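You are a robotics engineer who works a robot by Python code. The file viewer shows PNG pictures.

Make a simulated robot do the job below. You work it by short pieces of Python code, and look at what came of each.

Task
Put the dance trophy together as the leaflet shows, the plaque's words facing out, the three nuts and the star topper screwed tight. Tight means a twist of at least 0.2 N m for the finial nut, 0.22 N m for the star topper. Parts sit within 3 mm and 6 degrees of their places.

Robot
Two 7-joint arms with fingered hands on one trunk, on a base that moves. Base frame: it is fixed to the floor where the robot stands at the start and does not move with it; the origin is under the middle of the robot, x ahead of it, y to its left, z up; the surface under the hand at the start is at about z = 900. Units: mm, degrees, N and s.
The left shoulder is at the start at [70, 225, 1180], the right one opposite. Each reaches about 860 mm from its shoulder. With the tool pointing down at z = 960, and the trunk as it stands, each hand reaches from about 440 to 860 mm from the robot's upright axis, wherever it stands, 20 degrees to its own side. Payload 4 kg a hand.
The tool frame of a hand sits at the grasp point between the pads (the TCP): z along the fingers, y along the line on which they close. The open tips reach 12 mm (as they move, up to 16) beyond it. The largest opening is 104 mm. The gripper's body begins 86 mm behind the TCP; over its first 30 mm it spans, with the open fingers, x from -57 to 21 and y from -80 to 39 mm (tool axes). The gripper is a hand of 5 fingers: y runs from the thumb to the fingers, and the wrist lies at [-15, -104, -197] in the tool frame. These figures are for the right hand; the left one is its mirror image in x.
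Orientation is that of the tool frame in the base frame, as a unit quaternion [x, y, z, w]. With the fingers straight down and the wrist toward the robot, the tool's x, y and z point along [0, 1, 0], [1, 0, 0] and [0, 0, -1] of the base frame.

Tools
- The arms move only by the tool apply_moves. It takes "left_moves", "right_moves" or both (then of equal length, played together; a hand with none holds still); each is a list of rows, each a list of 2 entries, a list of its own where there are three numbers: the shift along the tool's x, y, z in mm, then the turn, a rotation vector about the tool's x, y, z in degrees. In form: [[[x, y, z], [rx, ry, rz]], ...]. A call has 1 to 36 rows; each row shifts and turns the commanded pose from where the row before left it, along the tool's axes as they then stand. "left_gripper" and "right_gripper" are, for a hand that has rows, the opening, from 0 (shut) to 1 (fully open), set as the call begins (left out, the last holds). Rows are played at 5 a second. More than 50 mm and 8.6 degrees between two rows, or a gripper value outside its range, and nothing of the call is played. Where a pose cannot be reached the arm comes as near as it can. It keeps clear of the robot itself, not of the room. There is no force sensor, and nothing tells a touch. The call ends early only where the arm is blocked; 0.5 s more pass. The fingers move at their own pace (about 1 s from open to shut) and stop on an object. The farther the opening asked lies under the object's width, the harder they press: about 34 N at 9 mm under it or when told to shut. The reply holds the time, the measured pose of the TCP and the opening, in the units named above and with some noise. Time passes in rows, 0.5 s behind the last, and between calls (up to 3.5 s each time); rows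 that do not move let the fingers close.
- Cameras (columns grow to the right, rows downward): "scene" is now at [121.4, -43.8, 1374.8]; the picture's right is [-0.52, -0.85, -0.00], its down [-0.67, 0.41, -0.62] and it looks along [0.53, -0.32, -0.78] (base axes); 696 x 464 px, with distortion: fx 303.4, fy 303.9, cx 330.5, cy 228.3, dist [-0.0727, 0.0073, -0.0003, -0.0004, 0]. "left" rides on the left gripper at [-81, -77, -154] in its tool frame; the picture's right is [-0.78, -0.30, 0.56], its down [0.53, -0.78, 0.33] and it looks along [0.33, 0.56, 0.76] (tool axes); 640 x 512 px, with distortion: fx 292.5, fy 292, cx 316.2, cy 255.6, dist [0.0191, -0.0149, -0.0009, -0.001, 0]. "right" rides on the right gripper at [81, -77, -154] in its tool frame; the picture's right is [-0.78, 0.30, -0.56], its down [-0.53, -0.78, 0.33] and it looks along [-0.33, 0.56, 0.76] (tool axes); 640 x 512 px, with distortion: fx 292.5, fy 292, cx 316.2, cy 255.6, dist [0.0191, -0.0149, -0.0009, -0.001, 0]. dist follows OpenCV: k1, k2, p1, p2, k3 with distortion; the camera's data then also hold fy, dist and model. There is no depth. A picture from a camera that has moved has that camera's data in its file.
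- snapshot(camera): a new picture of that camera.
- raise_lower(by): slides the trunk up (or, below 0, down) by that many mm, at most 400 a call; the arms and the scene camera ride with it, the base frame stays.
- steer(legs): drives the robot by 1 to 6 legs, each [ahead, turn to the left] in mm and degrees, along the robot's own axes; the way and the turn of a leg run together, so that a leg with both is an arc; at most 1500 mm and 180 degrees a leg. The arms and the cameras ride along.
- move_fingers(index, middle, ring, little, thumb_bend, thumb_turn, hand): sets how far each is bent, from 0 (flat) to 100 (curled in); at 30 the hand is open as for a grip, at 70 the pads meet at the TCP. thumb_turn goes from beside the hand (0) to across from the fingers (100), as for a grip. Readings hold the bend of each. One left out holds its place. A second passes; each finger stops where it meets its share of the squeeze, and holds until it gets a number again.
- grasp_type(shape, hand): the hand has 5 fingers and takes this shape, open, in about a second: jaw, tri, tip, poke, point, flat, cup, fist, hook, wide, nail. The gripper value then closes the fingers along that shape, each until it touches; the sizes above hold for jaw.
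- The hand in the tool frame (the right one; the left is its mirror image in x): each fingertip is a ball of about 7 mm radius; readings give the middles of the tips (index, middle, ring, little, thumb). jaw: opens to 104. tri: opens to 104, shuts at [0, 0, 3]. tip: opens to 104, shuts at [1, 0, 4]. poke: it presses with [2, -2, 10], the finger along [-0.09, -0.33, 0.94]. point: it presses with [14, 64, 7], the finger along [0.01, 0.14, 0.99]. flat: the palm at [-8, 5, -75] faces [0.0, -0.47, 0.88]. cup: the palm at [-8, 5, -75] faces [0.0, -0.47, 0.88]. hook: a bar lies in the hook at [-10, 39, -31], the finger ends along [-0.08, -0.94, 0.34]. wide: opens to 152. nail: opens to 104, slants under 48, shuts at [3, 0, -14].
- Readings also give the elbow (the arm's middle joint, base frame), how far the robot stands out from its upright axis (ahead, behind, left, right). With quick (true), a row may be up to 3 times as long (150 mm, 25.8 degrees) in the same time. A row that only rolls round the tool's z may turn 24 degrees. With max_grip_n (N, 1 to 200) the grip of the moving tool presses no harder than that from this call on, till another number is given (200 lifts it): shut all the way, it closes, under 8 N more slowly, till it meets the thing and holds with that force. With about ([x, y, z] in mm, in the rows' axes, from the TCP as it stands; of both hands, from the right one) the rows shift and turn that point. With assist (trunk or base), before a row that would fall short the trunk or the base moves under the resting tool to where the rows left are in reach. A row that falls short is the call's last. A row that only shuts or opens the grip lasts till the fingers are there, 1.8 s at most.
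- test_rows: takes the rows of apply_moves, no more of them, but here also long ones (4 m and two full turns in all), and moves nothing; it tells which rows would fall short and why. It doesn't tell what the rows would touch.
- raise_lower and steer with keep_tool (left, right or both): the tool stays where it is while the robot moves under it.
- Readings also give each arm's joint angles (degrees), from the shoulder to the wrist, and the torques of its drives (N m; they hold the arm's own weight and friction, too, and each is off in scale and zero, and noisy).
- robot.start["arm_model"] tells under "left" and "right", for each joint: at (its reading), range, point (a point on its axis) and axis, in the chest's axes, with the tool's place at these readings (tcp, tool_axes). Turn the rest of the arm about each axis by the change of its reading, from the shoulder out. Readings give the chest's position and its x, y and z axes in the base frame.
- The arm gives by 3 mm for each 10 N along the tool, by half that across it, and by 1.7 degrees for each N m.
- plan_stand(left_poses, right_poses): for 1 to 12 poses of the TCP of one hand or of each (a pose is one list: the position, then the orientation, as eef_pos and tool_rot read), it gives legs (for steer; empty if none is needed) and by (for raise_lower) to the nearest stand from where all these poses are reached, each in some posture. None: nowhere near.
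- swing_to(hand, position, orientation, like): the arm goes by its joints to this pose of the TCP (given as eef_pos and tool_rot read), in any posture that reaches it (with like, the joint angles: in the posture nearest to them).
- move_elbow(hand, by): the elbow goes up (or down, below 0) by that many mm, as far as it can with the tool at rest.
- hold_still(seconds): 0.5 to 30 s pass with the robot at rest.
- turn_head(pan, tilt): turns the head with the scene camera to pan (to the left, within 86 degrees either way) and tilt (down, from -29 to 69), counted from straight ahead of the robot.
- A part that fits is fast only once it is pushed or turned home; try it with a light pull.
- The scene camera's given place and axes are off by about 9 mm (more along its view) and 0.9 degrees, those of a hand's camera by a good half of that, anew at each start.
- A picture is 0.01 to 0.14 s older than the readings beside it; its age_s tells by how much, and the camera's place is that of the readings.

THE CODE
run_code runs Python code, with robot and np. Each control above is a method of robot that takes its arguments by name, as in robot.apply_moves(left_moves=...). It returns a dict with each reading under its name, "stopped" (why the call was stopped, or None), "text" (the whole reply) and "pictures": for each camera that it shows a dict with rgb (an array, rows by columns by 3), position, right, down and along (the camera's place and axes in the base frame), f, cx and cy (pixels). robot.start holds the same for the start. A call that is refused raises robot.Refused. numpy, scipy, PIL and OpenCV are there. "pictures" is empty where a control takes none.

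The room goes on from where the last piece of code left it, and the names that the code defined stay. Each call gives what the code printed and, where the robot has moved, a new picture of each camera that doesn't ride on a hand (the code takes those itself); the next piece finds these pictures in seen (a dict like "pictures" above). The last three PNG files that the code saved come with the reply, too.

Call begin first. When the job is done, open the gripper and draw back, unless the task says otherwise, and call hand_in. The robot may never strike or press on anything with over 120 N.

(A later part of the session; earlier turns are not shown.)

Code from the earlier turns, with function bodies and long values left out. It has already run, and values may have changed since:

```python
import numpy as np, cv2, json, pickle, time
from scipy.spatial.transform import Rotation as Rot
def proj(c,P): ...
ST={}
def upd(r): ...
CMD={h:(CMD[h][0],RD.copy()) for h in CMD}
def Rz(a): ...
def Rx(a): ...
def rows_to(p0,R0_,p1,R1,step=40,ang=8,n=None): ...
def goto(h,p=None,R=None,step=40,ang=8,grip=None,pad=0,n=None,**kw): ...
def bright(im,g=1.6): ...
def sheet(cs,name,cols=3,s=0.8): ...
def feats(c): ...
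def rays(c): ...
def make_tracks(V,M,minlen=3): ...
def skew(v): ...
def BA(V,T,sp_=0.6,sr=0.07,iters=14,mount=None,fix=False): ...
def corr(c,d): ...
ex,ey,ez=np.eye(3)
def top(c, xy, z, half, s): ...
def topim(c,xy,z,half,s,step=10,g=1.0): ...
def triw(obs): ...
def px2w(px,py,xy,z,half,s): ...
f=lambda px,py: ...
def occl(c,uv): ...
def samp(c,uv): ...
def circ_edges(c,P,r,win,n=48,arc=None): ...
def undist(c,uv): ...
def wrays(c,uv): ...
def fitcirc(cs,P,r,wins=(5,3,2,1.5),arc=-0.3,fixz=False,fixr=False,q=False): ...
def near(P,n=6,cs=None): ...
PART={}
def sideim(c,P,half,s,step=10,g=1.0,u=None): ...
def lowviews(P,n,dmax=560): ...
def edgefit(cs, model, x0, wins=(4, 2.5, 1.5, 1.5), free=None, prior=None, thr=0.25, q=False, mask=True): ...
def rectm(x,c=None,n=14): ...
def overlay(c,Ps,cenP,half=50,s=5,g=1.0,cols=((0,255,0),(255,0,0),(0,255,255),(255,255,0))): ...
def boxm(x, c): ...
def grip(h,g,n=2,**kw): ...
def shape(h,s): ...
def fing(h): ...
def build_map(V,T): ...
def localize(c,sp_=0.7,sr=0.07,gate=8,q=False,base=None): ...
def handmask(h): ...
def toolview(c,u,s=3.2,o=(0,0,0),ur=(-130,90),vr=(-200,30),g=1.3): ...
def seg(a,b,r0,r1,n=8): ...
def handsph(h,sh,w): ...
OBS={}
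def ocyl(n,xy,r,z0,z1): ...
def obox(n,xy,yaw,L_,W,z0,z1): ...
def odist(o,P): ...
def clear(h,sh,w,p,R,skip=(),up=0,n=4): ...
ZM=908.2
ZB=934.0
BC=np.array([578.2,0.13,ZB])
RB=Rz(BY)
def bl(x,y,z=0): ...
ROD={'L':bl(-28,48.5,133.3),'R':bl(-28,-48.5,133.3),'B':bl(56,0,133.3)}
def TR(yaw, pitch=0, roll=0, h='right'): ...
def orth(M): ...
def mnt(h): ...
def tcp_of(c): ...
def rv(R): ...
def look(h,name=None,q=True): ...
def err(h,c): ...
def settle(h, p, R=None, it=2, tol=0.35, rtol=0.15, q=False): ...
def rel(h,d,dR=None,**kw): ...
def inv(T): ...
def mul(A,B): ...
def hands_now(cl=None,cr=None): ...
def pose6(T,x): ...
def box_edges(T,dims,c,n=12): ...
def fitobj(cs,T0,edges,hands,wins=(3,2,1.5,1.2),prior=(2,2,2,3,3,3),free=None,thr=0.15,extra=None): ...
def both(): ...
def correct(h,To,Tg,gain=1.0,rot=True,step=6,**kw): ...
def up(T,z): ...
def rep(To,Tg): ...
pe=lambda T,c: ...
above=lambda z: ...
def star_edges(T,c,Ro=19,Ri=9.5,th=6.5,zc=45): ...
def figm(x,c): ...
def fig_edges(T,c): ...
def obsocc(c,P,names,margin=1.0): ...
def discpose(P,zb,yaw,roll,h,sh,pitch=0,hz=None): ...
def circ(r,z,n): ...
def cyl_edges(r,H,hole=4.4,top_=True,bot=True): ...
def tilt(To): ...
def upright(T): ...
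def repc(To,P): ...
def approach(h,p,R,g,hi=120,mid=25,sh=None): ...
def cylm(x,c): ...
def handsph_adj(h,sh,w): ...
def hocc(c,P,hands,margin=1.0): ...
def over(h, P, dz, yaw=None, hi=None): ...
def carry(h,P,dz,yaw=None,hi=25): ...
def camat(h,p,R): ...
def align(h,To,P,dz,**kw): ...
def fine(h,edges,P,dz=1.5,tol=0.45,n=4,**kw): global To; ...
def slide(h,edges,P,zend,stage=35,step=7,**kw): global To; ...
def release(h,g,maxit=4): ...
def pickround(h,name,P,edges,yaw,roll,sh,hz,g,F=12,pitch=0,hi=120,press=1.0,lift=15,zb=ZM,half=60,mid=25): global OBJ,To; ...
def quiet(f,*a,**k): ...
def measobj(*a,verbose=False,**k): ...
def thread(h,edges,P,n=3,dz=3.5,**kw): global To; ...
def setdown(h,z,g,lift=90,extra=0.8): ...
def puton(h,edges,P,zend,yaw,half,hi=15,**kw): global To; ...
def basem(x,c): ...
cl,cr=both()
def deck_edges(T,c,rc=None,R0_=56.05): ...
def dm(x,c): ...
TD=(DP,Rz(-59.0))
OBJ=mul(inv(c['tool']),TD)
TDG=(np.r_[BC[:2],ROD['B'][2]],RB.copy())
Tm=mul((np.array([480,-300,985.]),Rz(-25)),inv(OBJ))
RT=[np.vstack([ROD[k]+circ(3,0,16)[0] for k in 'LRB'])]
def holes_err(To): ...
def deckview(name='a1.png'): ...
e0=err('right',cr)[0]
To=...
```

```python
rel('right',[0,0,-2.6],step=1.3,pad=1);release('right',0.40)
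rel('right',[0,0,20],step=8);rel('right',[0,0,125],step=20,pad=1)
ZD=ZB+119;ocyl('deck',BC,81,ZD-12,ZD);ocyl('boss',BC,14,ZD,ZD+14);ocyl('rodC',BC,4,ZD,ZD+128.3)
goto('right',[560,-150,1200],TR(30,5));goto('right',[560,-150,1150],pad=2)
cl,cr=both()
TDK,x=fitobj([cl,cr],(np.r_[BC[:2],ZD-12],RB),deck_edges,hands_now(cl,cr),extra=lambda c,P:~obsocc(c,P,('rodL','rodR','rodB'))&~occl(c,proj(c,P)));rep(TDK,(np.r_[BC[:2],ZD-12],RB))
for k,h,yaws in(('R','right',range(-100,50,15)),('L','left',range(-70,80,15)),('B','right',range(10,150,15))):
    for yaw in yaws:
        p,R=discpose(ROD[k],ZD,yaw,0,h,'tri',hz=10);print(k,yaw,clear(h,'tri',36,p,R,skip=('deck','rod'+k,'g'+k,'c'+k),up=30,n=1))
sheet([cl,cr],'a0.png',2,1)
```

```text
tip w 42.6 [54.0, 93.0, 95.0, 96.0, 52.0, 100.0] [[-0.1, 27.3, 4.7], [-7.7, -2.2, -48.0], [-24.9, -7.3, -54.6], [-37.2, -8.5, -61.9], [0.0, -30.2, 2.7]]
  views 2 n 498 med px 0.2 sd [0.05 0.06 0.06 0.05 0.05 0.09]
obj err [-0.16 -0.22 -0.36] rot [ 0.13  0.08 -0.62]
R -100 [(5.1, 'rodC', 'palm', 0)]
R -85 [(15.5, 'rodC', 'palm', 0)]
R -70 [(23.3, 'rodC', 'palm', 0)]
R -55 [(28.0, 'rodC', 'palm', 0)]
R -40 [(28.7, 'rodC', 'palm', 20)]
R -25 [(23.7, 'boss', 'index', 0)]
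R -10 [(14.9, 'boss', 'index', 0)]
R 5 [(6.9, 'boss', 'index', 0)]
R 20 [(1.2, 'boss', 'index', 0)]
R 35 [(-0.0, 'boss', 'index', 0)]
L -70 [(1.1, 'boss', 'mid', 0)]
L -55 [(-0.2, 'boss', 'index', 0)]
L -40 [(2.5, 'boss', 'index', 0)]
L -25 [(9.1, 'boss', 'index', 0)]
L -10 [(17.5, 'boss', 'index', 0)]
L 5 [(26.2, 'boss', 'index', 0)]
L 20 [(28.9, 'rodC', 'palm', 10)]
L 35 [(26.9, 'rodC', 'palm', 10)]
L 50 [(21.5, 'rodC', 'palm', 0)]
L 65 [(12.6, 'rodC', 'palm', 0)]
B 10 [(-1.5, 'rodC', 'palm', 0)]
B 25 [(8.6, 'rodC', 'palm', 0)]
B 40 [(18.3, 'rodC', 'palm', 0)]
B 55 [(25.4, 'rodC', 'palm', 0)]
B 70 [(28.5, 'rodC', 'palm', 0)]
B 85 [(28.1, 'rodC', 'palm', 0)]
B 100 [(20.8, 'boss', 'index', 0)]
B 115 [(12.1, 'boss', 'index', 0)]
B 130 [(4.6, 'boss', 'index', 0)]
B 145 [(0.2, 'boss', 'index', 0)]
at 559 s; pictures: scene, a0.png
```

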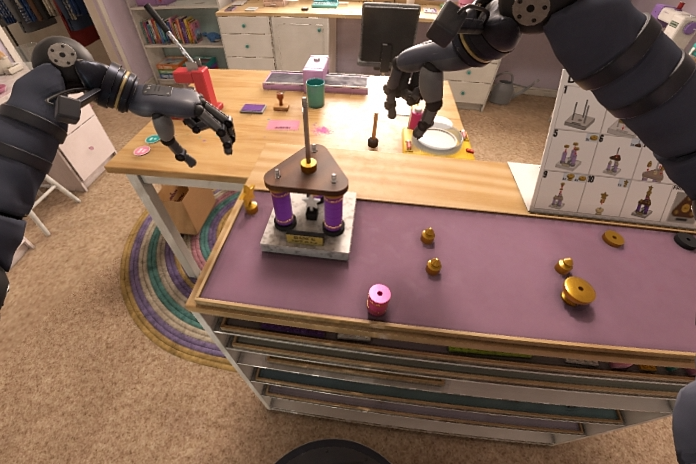

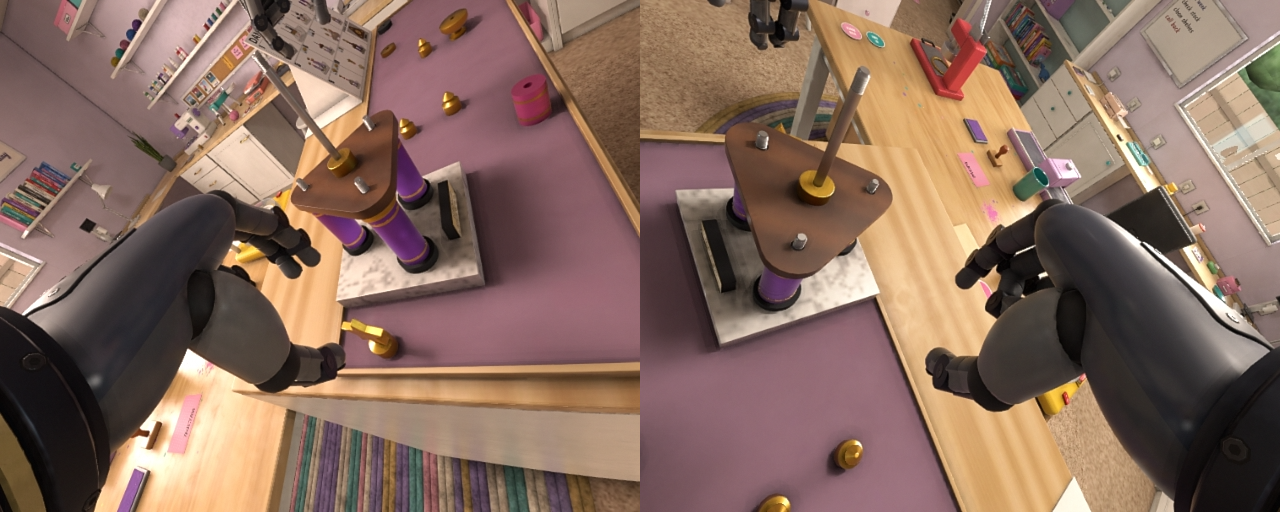

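```python
def testpath(h,poses):
    p0,Ra=CMD[h];rows=[]
    for p,R in poses: rows+=rows_to(p0,Ra,np.array(p,float),R,step=100,ang=15);p0,Ra=np.array(p,float),R
    t=robot.test_rows(**{h+'_moves':rows})['text'];print(len(rows),[l[:260] for l in t.split('\n') if 'fingertips' not in l])
for k,h,a,b in(('R','right',0,-88),('L','left',-22,65),('B','right',28,115)):
    p,R=discpose(ROD[k],ZD,a,0,h,'tri',hz=10);p2,R2=discpose(ROD[k],ZD,b,0,h,'tri',hz=10)
    testpath(h,[(p+[0,0,40],R),(p,R),(p2,R2)])
shape('right','tri')
cN=[]
for p_,R_ in(([530,-260,1000],TR(10,30,0)),([480,-250,985],TR(20,20,-15)),([500,-280,990],TR(0,10,10))):
    print(clear('right','tri',104,np.array(p_,float),R_,n=2))
goto('right',[540,-260,1120],TR(10,30,0),grip=0.4)
for p_,R_ in(([560,-260,1000],TR(10,30,0)),([500,-260,990],TR(20,20,-15)),([520,-280,990],TR(0,10,10))):
    goto('right',p_,R_,pad=2,step=25);cN.append(look('right',q=False))
sheet([sideim(c,np.r_[PART[n][:2],925],25,7,step=2) for n in('nut1','nut2') for c in cN],'a0.png',3,1)
```

```text
10 ['every row is in reach']
11 ['every row is in reach']
9 ['every row is in reach']
[(40.5, 'nut1', 'thumb', 0), (46.9, 'nut2', 'thumb', 0)]
[(36.7, 'nut2', 'thumb', 0), (46.8, 'mat', 'thumb', 0)]
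[(50.8, 'nut2', 'thumb', 0), (61.6, 'mat', 'thumb', 0)]
loc right inl 11 / 23 d [-0.69  0.33  0.44 -0.04 -0.09  0.09] sd [0.39 0.26 0.2 ]
loc right inl 16 / 24 d [-0.12  0.58  0.75 -0.02 -0.01  0.04] sd [0.32 0.3  0.17]
loc right inl 42 / 63 d [-0.9   1.34 -1.02 -0.03 -0.07 -0.01] sd [0.34 0.23 0.34]
at 565 s; pictures: scene, a0.png
```

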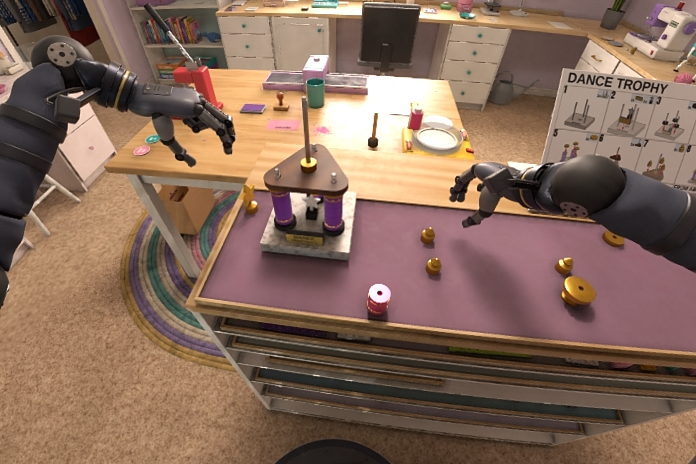

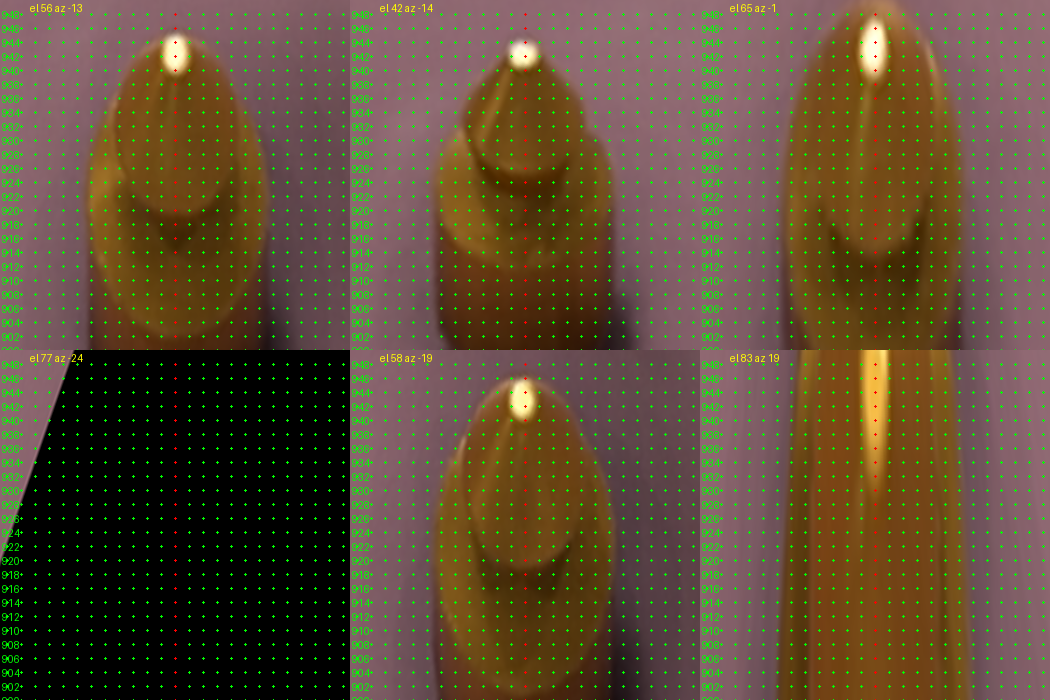

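```python
def rev_edges(prof,use=None,hole=0):
    prof=np.array(prof,float)
    def f(T,c):
        p,R=T;cam=R.T@(c['position']-p);Ps=[];Ts=[];Vs=[]
        for i,(r,z) in enumerate(prof):
            if use is not None and i not in use: continue
            n=48 if r>10 else 30 if r>4 else 12
            P,Tn,N=circ(r,z,n);Ps.append(P);Ts.append(Tn);Vs.append(np.ones(n,bool))
        d=np.hypot(*cam[:2]);a0=np.arctan2(cam[1],cam[0])
        for (r0,z0),(r1,z1) in zip(prof[:-1],prof[1:]):
            if z1-z0<3.5:continue
            k=(r1-r0)/(z1-z0);cs_=(r0+k*(cam[2]-z0))/d;ok=abs(cs_)<0.97;da=np.arccos(np.clip(cs_,-1,1));t=np.linspace(.15,.85,6)
            for s in(-1,1):
                e=np.array([np.cos(a0+s*da),np.sin(a0+s*da),0]);Ps.append((r0+t*(r1-r0))[:,None]*e+(z0+t*(z1-z0))[:,None]*ez);v=e*(r1-r0)+ez*(z1-z0);Ts.append(np.tile(v/np.linalg.norm(v),(6,1)));Vs.append(np.full(6,ok))
        P=np.vstack(Ps);D=cam-P;D/=np.linalg.norm(D,axis=1,keepdims=True);t=np.arange(1,70,1.);Q=P[:,None,:]+D[:,None,:]*t[None,:,None]
        rr=np.interp(Q[...,2],prof[:,1],prof[:,0],left=-1,right=-1);vis=np.concatenate(Vs)&~(np.hypot(Q[...,0],Q[...,1])<rr-0.1).any(1);Tn=np.vstack(Ts)
        if hole:
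            a,b,_=circ(hole,prof[-1,1],24);P=np.vstack([P,a]);Tn=np.vstack([Tn,b]);vis=np.r_[vis,np.full(24,cam[2]>prof[-1,1])]
        return P@R.T+p,Tn@R.T,vis
    return f
def nutprof(x): return [(x[0],0),(x[0],x[1]),(6.5,x[1]+6),(x[2],x[3]),(x[4],x[5])]
def nm_(x,c): return rev_edges(nutprof(x[2:]),use=(0,1,3,4))((np.r_[x[:2],ZM],np.eye(3)),c)
for n in('nut1','nut2'):
    cs=[c for c in cN if not occl(c,proj(c,PART[n]))[0]]+lowviews(PART[n],4,400)
    NX=edgefit(cs,nm_,np.r_[PART[n][:2],13,16,9,25,2,34.5],wins=(2,1.5,1.2),thr=0.15);print(n,NX);PART[n]=np.r_[NX[:2],924.3]
    if n=='nut1':
        NP=nutprof(NX[2:]);sheet([overlay(c,[nm_(NX,c)[0][nm_(NX,c)[2]]],PART[n],35,6,1.5) for c in cs[:6]],'a0.png',3,1)
```

```text
views 7 n 749 med px 0.25 nut1 [ 518.01 -229.81   12.75   15.65    8.78   24.67    1.83   34.09]
Traceback (most recent call last):
  File "code78", line 26, in <module>
    NX=edgefit(cs,nm_,np.r_[PART[n][:2],13,16,9,25,2,34.5],wins=(2,1.5,1.2),thr=0.15);print(n,NX);PART[n]=np.r_[NX[:2],924.3]
  File "code16", line 20, in edgefit
    s_=least_squares(res,x[free],loss='cauchy',f_scale=max(0.3,w/5),x_scale=1.0);x[free]=s_.x
  File "code16", line 17, in res
    r=[((proj(c,model(z,c)[0][ok])-e)*n).sum(1) for c,ok,e,n in E]
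                ~~~~~~~~~~~~~^^^^
IndexError: boolean index did not match indexed array along axis 0; size of axis is 186 but size of corresponding boolean axis is 174
at 565 s; pictures: a0.png
```

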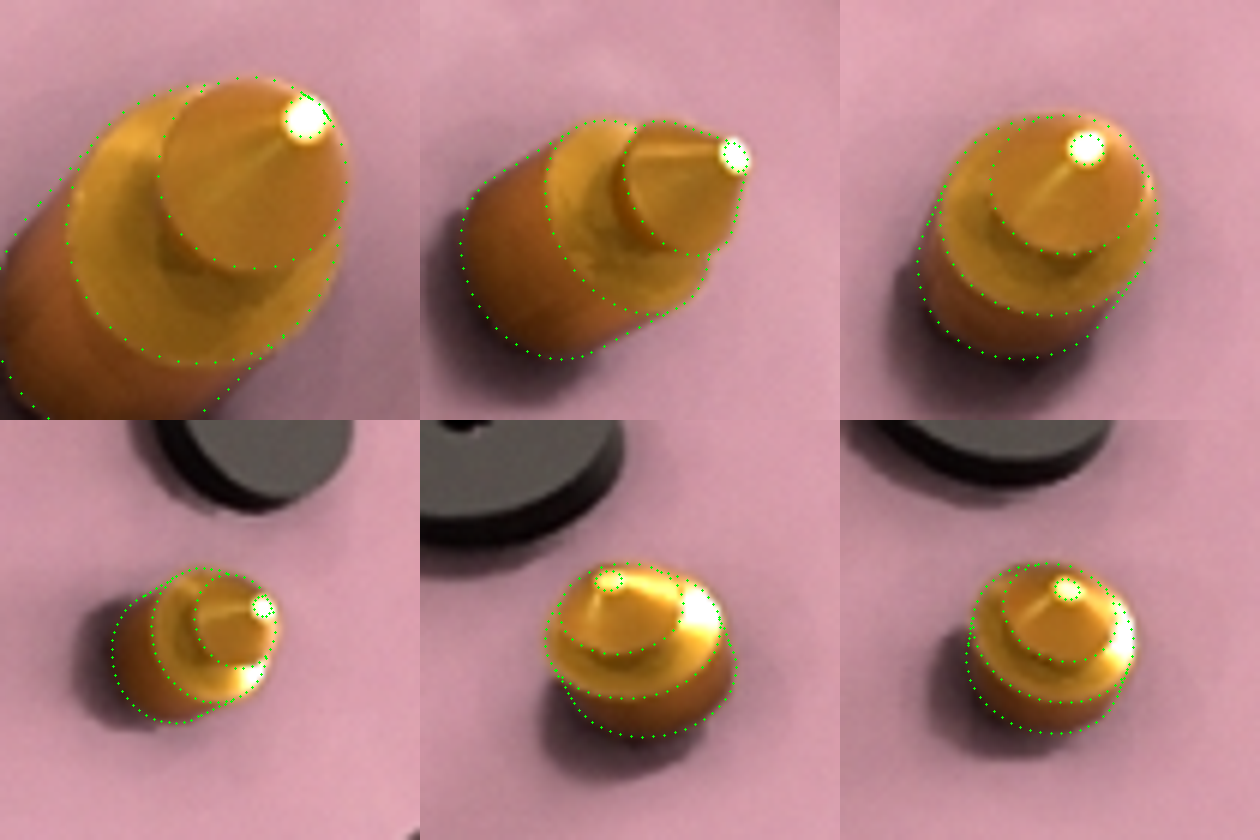

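```python
NP=[(12.85,0),(12.85,15.8),(6.5,21.7),(8.8,24.7),(1.9,34.1)];en=rev_edges(NP,use=(0,1,3,4))
def locrev(P,edges,cs,zb=ZM):
    x=edgefit(cs,lambda x,c:edges((np.r_[x[:2],zb],np.eye(3)),c),P[:2],wins=(2,1.5,1.2),thr=0.15);print(x);return np.r_[x,924.3]
PART['nut2']=locrev(PART['nut2'],en,[c for c in cN if not occl(c,proj(c,PART['nut2']))[0]]+lowviews(PART['nut2'],4,400))
PART['nut3']=locrev(PART['nut3'],en,near(PART['nut3'],5))
pickround('right','nut1',PART['nut1']+[0,0,0],en,-5,0,'tri',10,0.38,F=12,hi=70,press=0.9,half=50,mid=40)
```

```text
views 6 n 665 med px 0.3 [ 445.07 -219.4 ]
  views 4 n 428 med px 0.21 [ 422.75 -474.5 ]
clear [(16.7, 'nut2', 'thumb', 0), (47.6, 'rimF', 'mid', 0), (92.9, 'deck', 'cam', 0)]
  settle [0.97 0.79 3.91] [0.03 0.14 0.08]
  settle [-0.37 -0.14  0.26] [0.03 0.17 0.05]
  last [-1.5  -0.24 -2.88]
  at [0.05 0.62 0.99]
  at [-0.76 -0.34 -0.65]
tri w 15.3 [64.0, 65.0, 100.0, 100.0, 63.0, 100.0] [[9.3, 14.4, 3.4], [-9.0, 13.7, 3.7], [-25.0, -5.8, -64.5], [-36.1, -7.3, -69.7], [0.1, -18.8, 2.8]]
tri w 14.4 [64.0, 66.0, 100.0, 100.0, 63.0, 100.0] [[10.0, 14.6, 5.8], [-8.6, 12.7, 3.9], [-26.4, -3.9, -65.9], [-37.2, -5.3, -71.0], [0.1, -18.8, 2.8]]
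  off [-1.79  0.23 14.87] tilt [0.66 2.42]
[ 0.68 -1.13 12.42]
at 574 s; pictures: scene, a0.png
```

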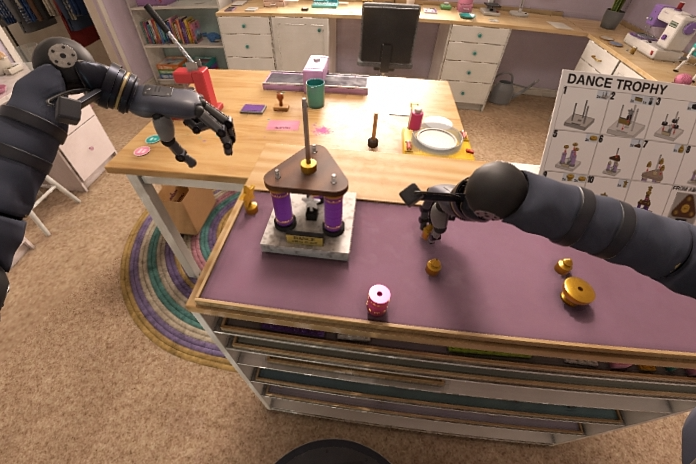

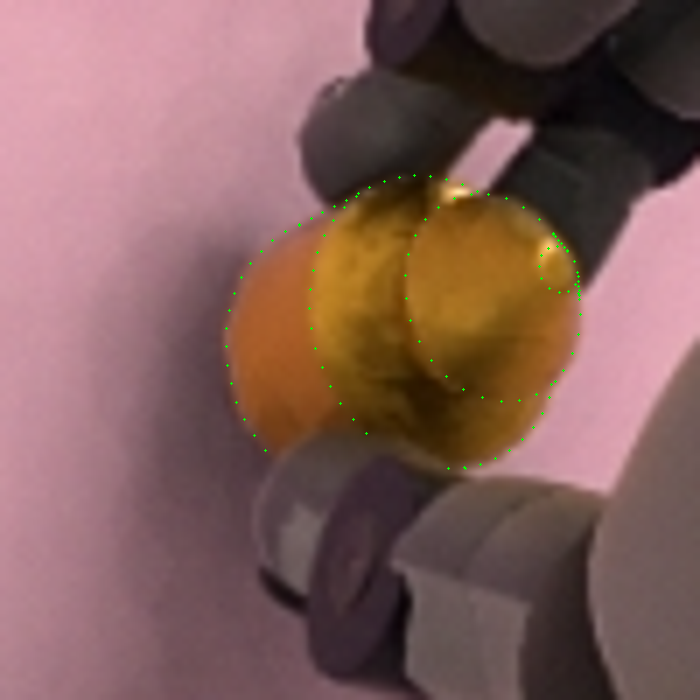

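```python
def pathclear(h,p,R,sh,w,skip=(),n=12):
    p0,Ra=CMD[h];r=Rot.from_matrix(Ra.T@R).as_rotvec()
    return min(clear(h,sh,w,p0+(p-p0)*t,Ra@Rot.from_rotvec(r*t).as_matrix(),skip=skip,n=1)[0] for t in np.linspace(0,1,n))
p,R=over('right',ROD['R'],14,-3)
goto('right',[CMD['right'][0][0],CMD['right'][0][1],p[2]+12],step=25)
print(pathclear('right',p+[0,0,12],R,'tri',22))
goto('right',p+[0,0,12],R,step=25);goto('right',p,step=10,pad=2)
OC=('rodL','rodB','rodC','boss')
To=measobj('right',en,half=50,wins=(4,3,2,1.5,1.2),more=[ROD['R']+circ(3,0,12)[0]],verbose=True,occ=OC);repc(To,ROD['R']);fing('right');print(OBJ[0])
correct('right',To,(ROD['R']+[0,0,4],upright(To)));To=measobj('right',en,half=50,occ=OC);repc(To,ROD['R'])
print(fine('right',en,ROD['R'],dz=2,half=50,occ=OC))
```

```text
(21.9, 'rodC', 'index', 0)
  views 2 n 202 med px 0.19 sd [0.13 0.12 0.1  0.32 0.34 4.  ]
  in-hand change [ 0.13 -0.29 -0.18  2.49  0.37  0.02]
  off [-0.88 -0.98  9.71] tilt [ 0.45 -2.37]
tri w 15.0 [64.0, 65.0, 100.0, 100.0, 62.0, 100.0] [[8.4, 13.7, 3.4], [-7.8, 14.5, 4.2], [-26.4, -3.9, -65.9], [-37.2, -5.3, -71.0], [-1.2, -17.9, 2.8]]
[ 0.39 -0.99 12.59]
  off [0.13 1.31 5.05] tilt [ 0.08 -0.17]
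  off [ 0.43 -0.27  2.85] tilt [ 0.01 -0.26]
  off [-0.66 -0.36  1.79] tilt [0.08 0.16]
  off [ 0.04 -0.57  1.18] tilt [0.11 0.31]
  off [ 0.4  -0.33  2.13] tilt [-0.12  0.42]
True
at 582 s; pictures: scene, a0.png
```

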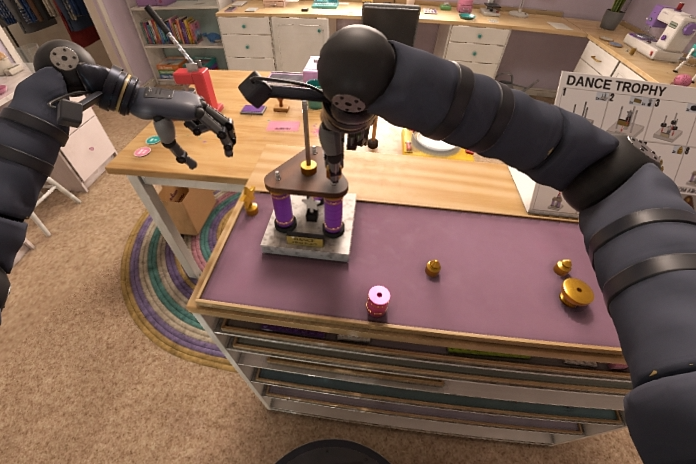

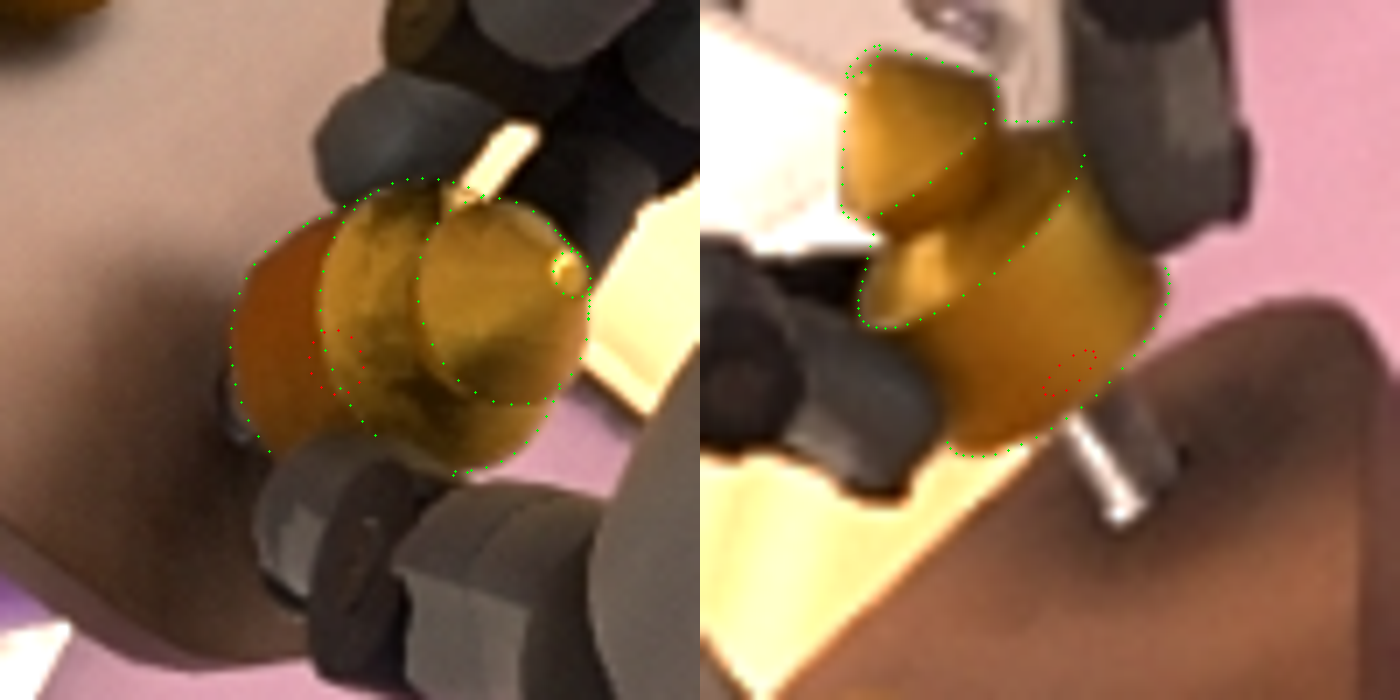

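```python
def lower_to_stop(h,edges,P,dz=2,n=9,lag=2.0,**kw):
    global To
    e0=err(h,cl if h=='left' else cr)[0];z0=To[0][2];tot=0
    for i in range(n):
        off=(To[0]-P)[:2];rel(h,[-.4*off[0],-.4*off[1],-dz],step=1,pad=1);tot+=dz
        To=measobj(h,edges,**kw);repc(To,P);e=err(h,cl if h=='left' else cr)[0]-e0;l=To[0][2]-(z0-tot);print('    hand',e,'lag',round(l,2),ST[h+'_joint torques'])
        if np.abs(tilt(To)).max()>3:print('CHECK');return False
        if l>lag:return True
lower_to_stop('right',en,ROD['R'],half=50,occ=OC)
```

```text
off [-0.02  0.22  0.07] tilt [ 0.58 -1.01]
    hand [-0.16  0.58  0.02] lag -0.07 [14.02, 1.94, 5.65, -2.32, -1.13, 0.17, 0.12]
  off [ 0.32  0.42 -2.56] tilt [ 3.32 -1.07]
    hand [ 0.65 -0.15  0.02] lag -0.7 [13.53, 2.31, 5.71, -2.04, -1.15, 0.39, 0.16]
CHECK
at 585 s; pictures: scene, a0.png
```

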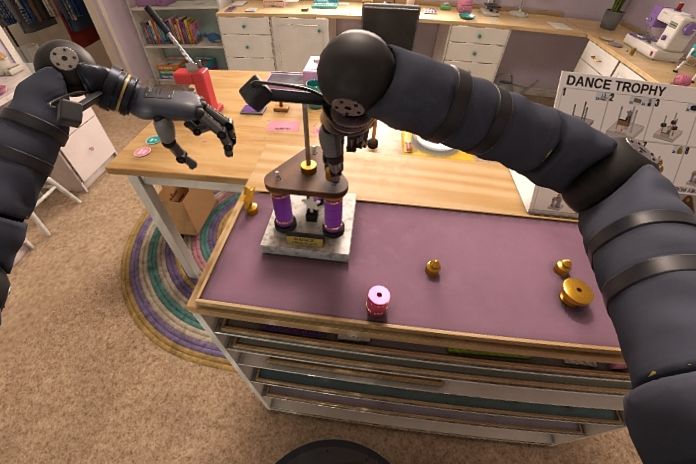

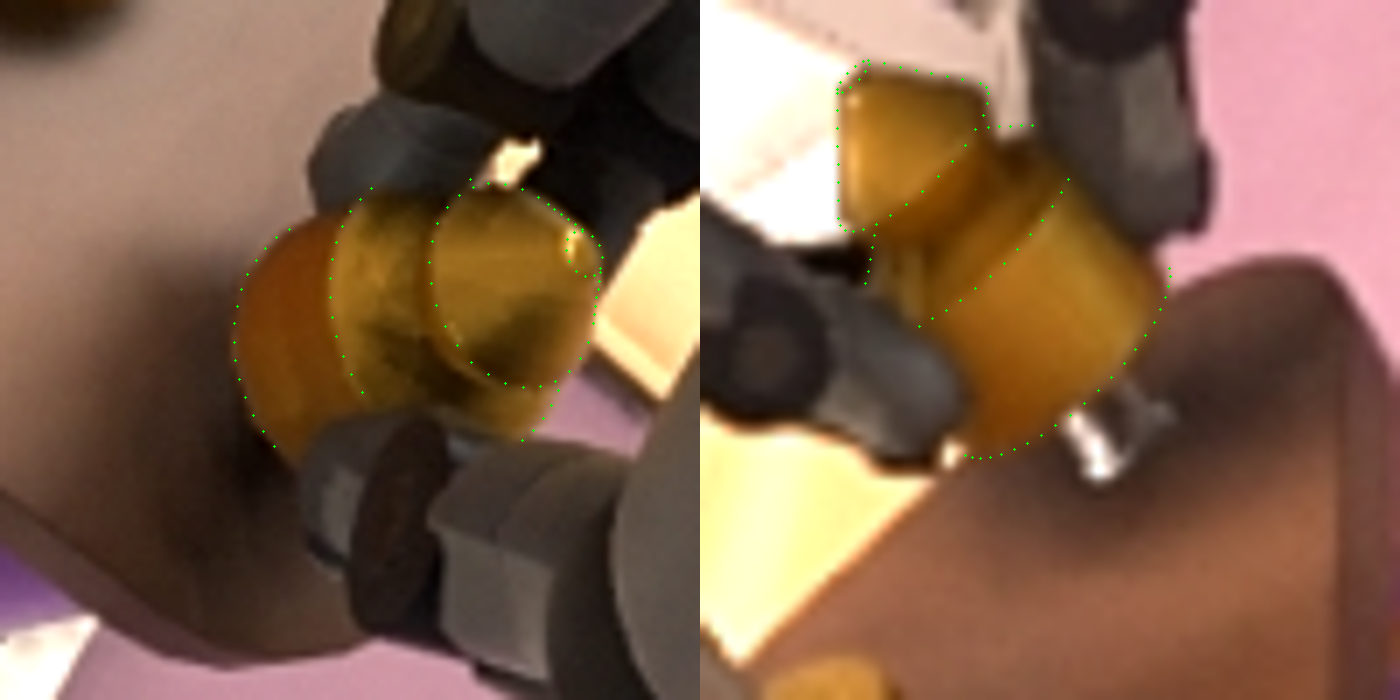

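```python
fing('right');print(OBJ[0])
upd(robot.hold_still(seconds=1));fing('right')
To=measobj('right',en,half=50,occ=OC,verbose=True);repc(To,ROD['R']);print(OBJ[0],err('right',cr))
```

```text
tri w 9.1 [67.0, 67.0, 100.0, 100.0, 65.0, 100.0] [[9.2, 9.2, 4.1], [-9.2, 11.4, 3.3], [-26.4, -3.9, -65.9], [-36.2, -4.9, -71.1], [-1.3, -14.6, 2.5]]
[ 1.17 -1.71 13.31]
tri w 9.3 [67.0, 67.0, 100.0, 100.0, 65.0, 100.0] [[9.2, 9.2, 4.1], [-9.2, 11.4, 3.3], [-26.4, -3.9, -65.9], [-36.2, -4.9, -71.1], [-3.0, -13.8, 2.2]]
  views 2 n 168 med px 0.26 sd [0.18 0.14 0.13 0.5  0.42 4.  ]
  in-hand change [-0.57  0.53  0.05 -3.45  3.64  0.06]
  off [-0.4   0.9  -2.87] tilt [6.96 2.44]
[ 1.68 -2.3  13.24] (array([-0.05, -1.27, -3.98]), array([ 0.01, -0.09, -0.12]))
at 586 s; pictures: scene, a0.png
```

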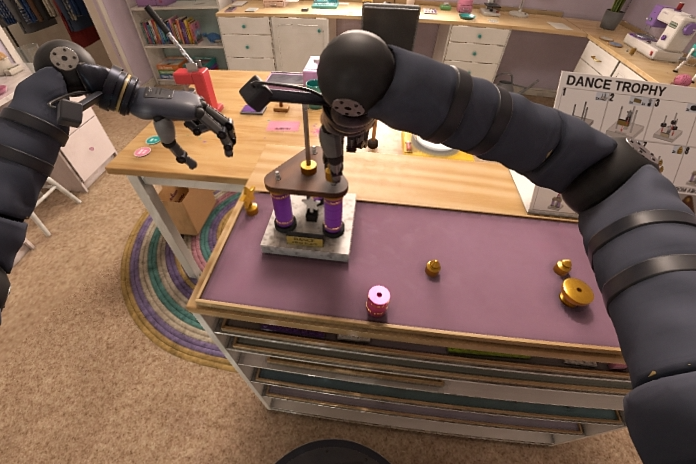

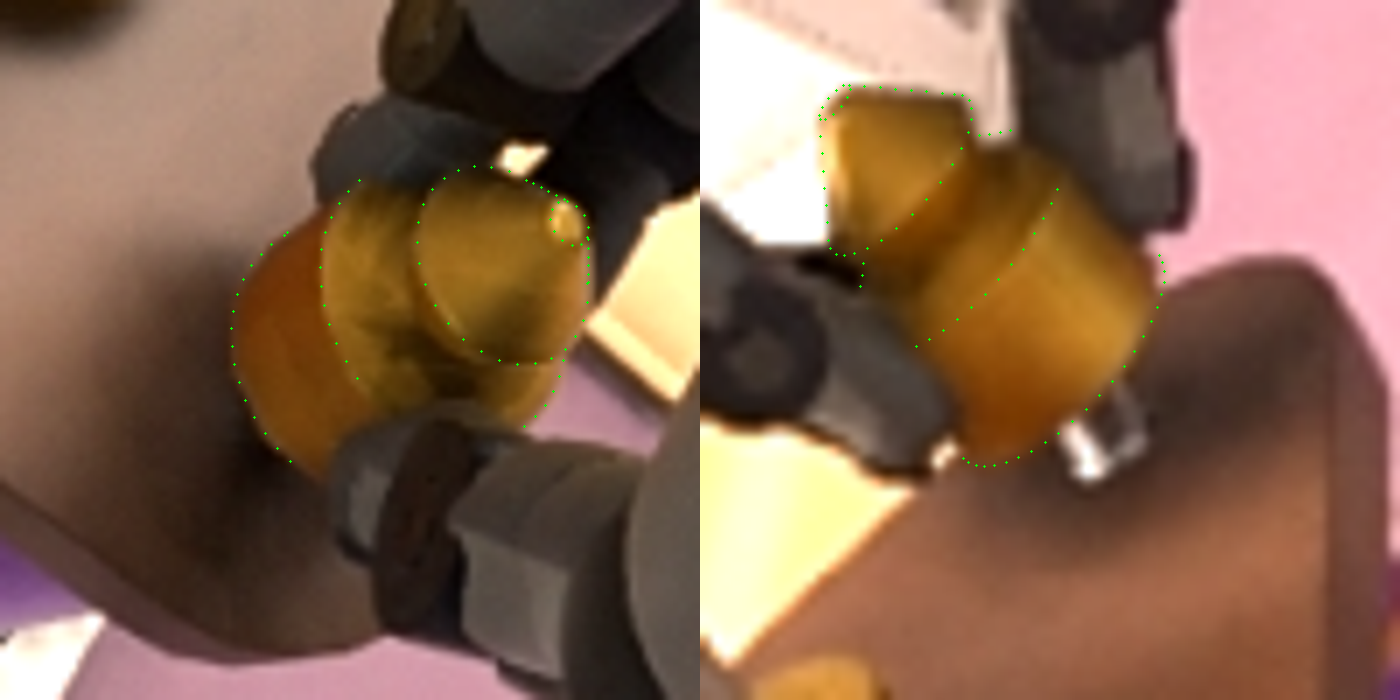

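```python
r=grip('right',0,2,max_grip_n=5);fing('right')
To=measobj('right',en,half=50,occ=OC,wins=(4,3,2,1.5,1.2),verbose=True);repc(To,ROD['R']);print(OBJ[0],err('right',cr));print(r['text'])
```

```text
tri w 8.0 [66.0, 68.0, 100.0, 100.0, 65.0, 100.0] [[9.7, 10.6, 4.9], [-9.0, 10.3, 3.7], [-26.4, -3.9, -65.9], [-36.2, -4.9, -71.1], [-2.6, -13.8, 3.4]]
  views 2 n 177 med px 0.26 sd [0.2  0.13 0.13 0.58 0.6  4.02]
  in-hand change [ 0.11 -0.17 -1.11 -5.35 -1.08  0.22]
  off [-0.02 -0.02 -3.69] tilt [5.89 7.79]
[ 1.51 -2.21 14.35] (array([ 0.21, -2.01, -3.7 ]), array([ 0.03, -0.11, -0.12]))
time_s: 586.5
left_eef_pos: [600.7, 170.8, 1080.4]
left_tool_rot: [0.988, 0.086, 0.012, 0.129]
left_gripper_width: 53.7
left_shape: tri
left_bend: [49.0, 50.0, 95.0, 96.0, 50.0, 100.0]
left_fingertips: [[-9.2, 34.4, 3.4], [9.2, 33.6, 4.3], [25.2, -6.7, -55.1], [35.9, -9.6, -61.5], [0.6, -36.4, 3.4]]
left_joint angles: [68.9, 37.3, -39.9, 75.4, 102.6, -85.5, -47.4]
left_joint torques: [24.12, 3.05, 5.85, 3.05, 0.94, 0.51, 0.07]
left_elbow: [328.8, 415.7, 1104.5]
right_eef_pos: [542.8, -42.7, 1077.8]
right_tool_rot: [0.726, 0.688, 0.01, 0.007]
right_gripper_width: 8.0
right_shape: tri
right_bend: [66.0, 68.0, 100.0, 100.0, 65.0, 100.0]
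right_fingertips: [[9.7, 10.6, 4.9], [-9.0, 10.3, 3.7], [-26.4, -3.9, -65.9], [-36.2, -4.9, -71.1], [-2.6, -13.8, 3.4]]
right_joint angles: [87.4, 24.2, -71.2, 107.3, 54.0, -101.4, 76.2]
right_joint torques: [14.3, 0.41, 5.53, -1.62, -0.99, 0.63, 0.25]
right_elbow: [378.3, -341.9, 1176.2]
right joints allow a turn about the tool's z of: [130.0, -210.0]
trunk travel left (down, up): [-681.0, 259.0]
robot x, y, heading: [0.1, 0.4, 0.0]
stands out: [662.0, 270.0, 493.0, 412.0]
chest position: [0.1, -0.0, 1185.3]
chest axes: [[1.0, -0.0001, -0.0001], [0.0001, 1.0, 0.0003], [0.0001, -0.0003, 1.0]]
head pan, tilt: [-5.1, 48.0]
at 587 s; pictures: scene, a0.png
```

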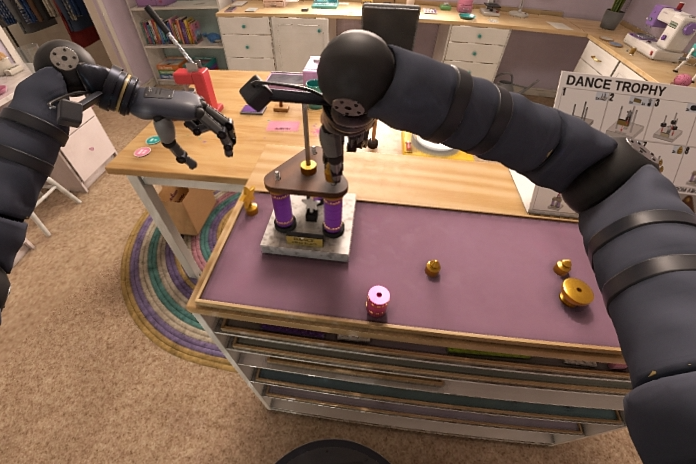

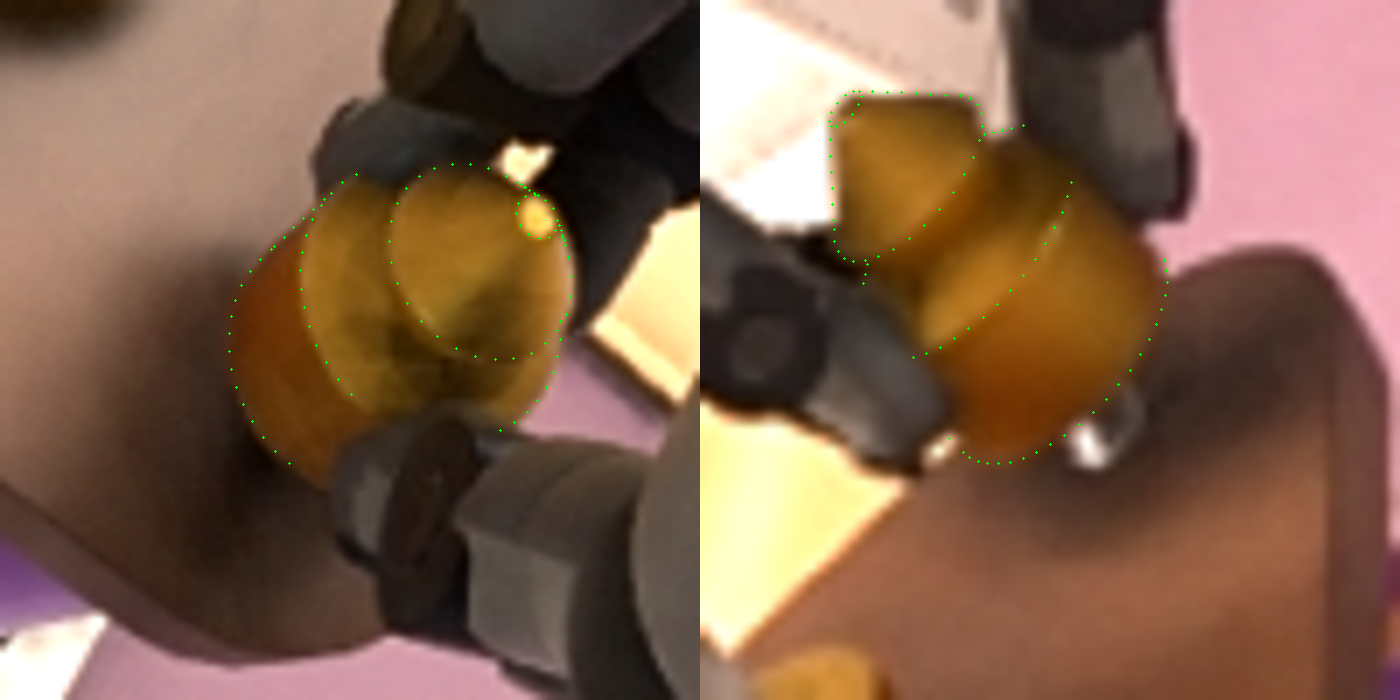

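```python
r=grip('right',0.16,3);fing('right')
To=measobj('right',en,half=50,occ=OC,wins=(5,4,3,2,1.5,1.2),prior=(3,3,3,8,8,3),verbose=True);repc(To,ROD['R']);print(OBJ[0],err('right',cr))
```

```text
tri w 17.8 [62.0, 63.0, 99.0, 99.0, 63.0, 100.0] [[10.3, 16.7, 3.5], [-9.2, 15.8, 3.9], [-26.9, -5.5, -61.0], [-36.4, -7.0, -65.7], [-0.3, -17.6, 2.4]]
  views 2 n 196 med px 0.19 sd [0.12 0.11 0.11 0.5  0.5  4.02]
  in-hand change [ 0.36 -1.46 -4.42  4.01 -0.01  0.26]
  off [-0.41 -0.55 -8.05] tilt [5.85 3.82]
[ 0.06 -1.86 18.78] (array([-0.53, -1.09, -3.64]), array([ 0.01, -0.07, -0.08]))
at 588 s; pictures: scene, a0.png
```

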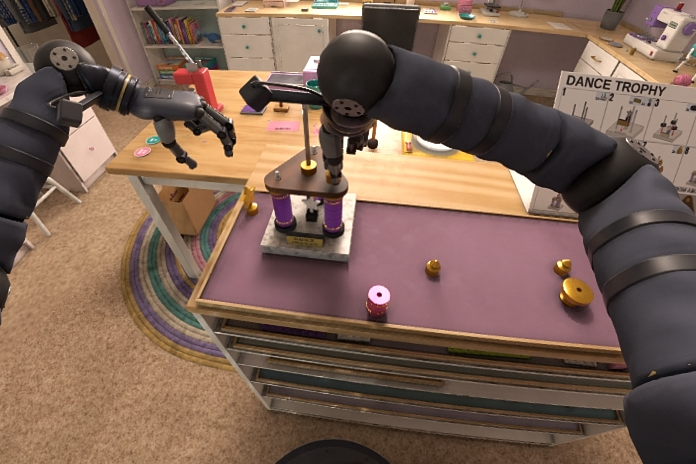

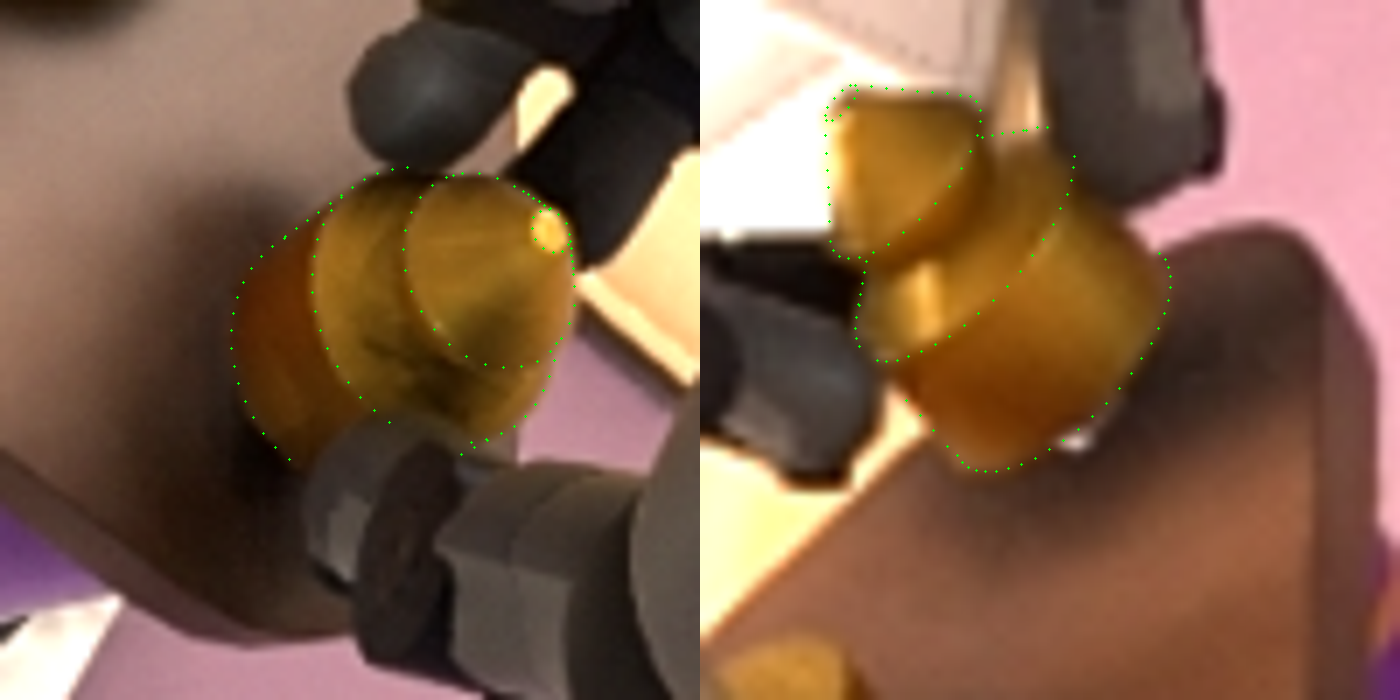

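```python
release('right',0.33)
def nutnow(h,P,T0,edges=None,name='a0.png',occ=None,**kw):
    global OBJ,To
    c=look(h);OBJ=mul(inv(c['tool']),T0)
    kw.setdefault('wins',(4,3,2,1.5,1.2));kw.setdefault('prior',(3,3,3,6,6,3))
    To=measobj(h,edges or en,half=kw.pop('half',50),occ=OC if occ is None else occ,name=name,**kw);repc(To,P);return To
nutnow('right',ROD['R'],To,name='a1.png')
pg,Rg=discpose(ROD['R'],To[0][2],-3,0,'right','tri',hz=8.5);pg=pg-Rg@[0,-0.5,0]
settle('right',pg,Rg,it=2,tol=0.5)
grip('right',0,6,max_grip_n=6);fing('right')
nutnow('right',ROD['R'],To);print(OBJ[0])
```

```text
tri w 34.9 [56.0, 57.0, 95.0, 96.0, 56.0, 100.0] [[8.8, 24.0, 4.2], [-8.9, 24.0, 4.0], [-25.3, -6.9, -54.6], [-35.4, -8.2, -62.1], [0.3, -25.7, 3.4]]
  off [-0.16  0.27 -9.71] tilt [-0.22  0.26]
  settle [-0.95  0.38 -7.79] [-0.19  1.31  0.08]
tri w 18.6 [65.0, 66.0, 100.0, 100.0, 59.0, 100.0] [[8.4, 13.2, 4.5], [-7.1, 13.2, 3.9], [-25.7, -4.7, -65.6], [-35.4, -5.8, -69.6], [0.0, -21.2, 2.9]]
  off [-0.32 -0.21 -9.71] tilt [0.33 0.94]
[ 0.08 -2.8  20.24]
at 592 s; pictures: scene, a1.png, a0.png
```

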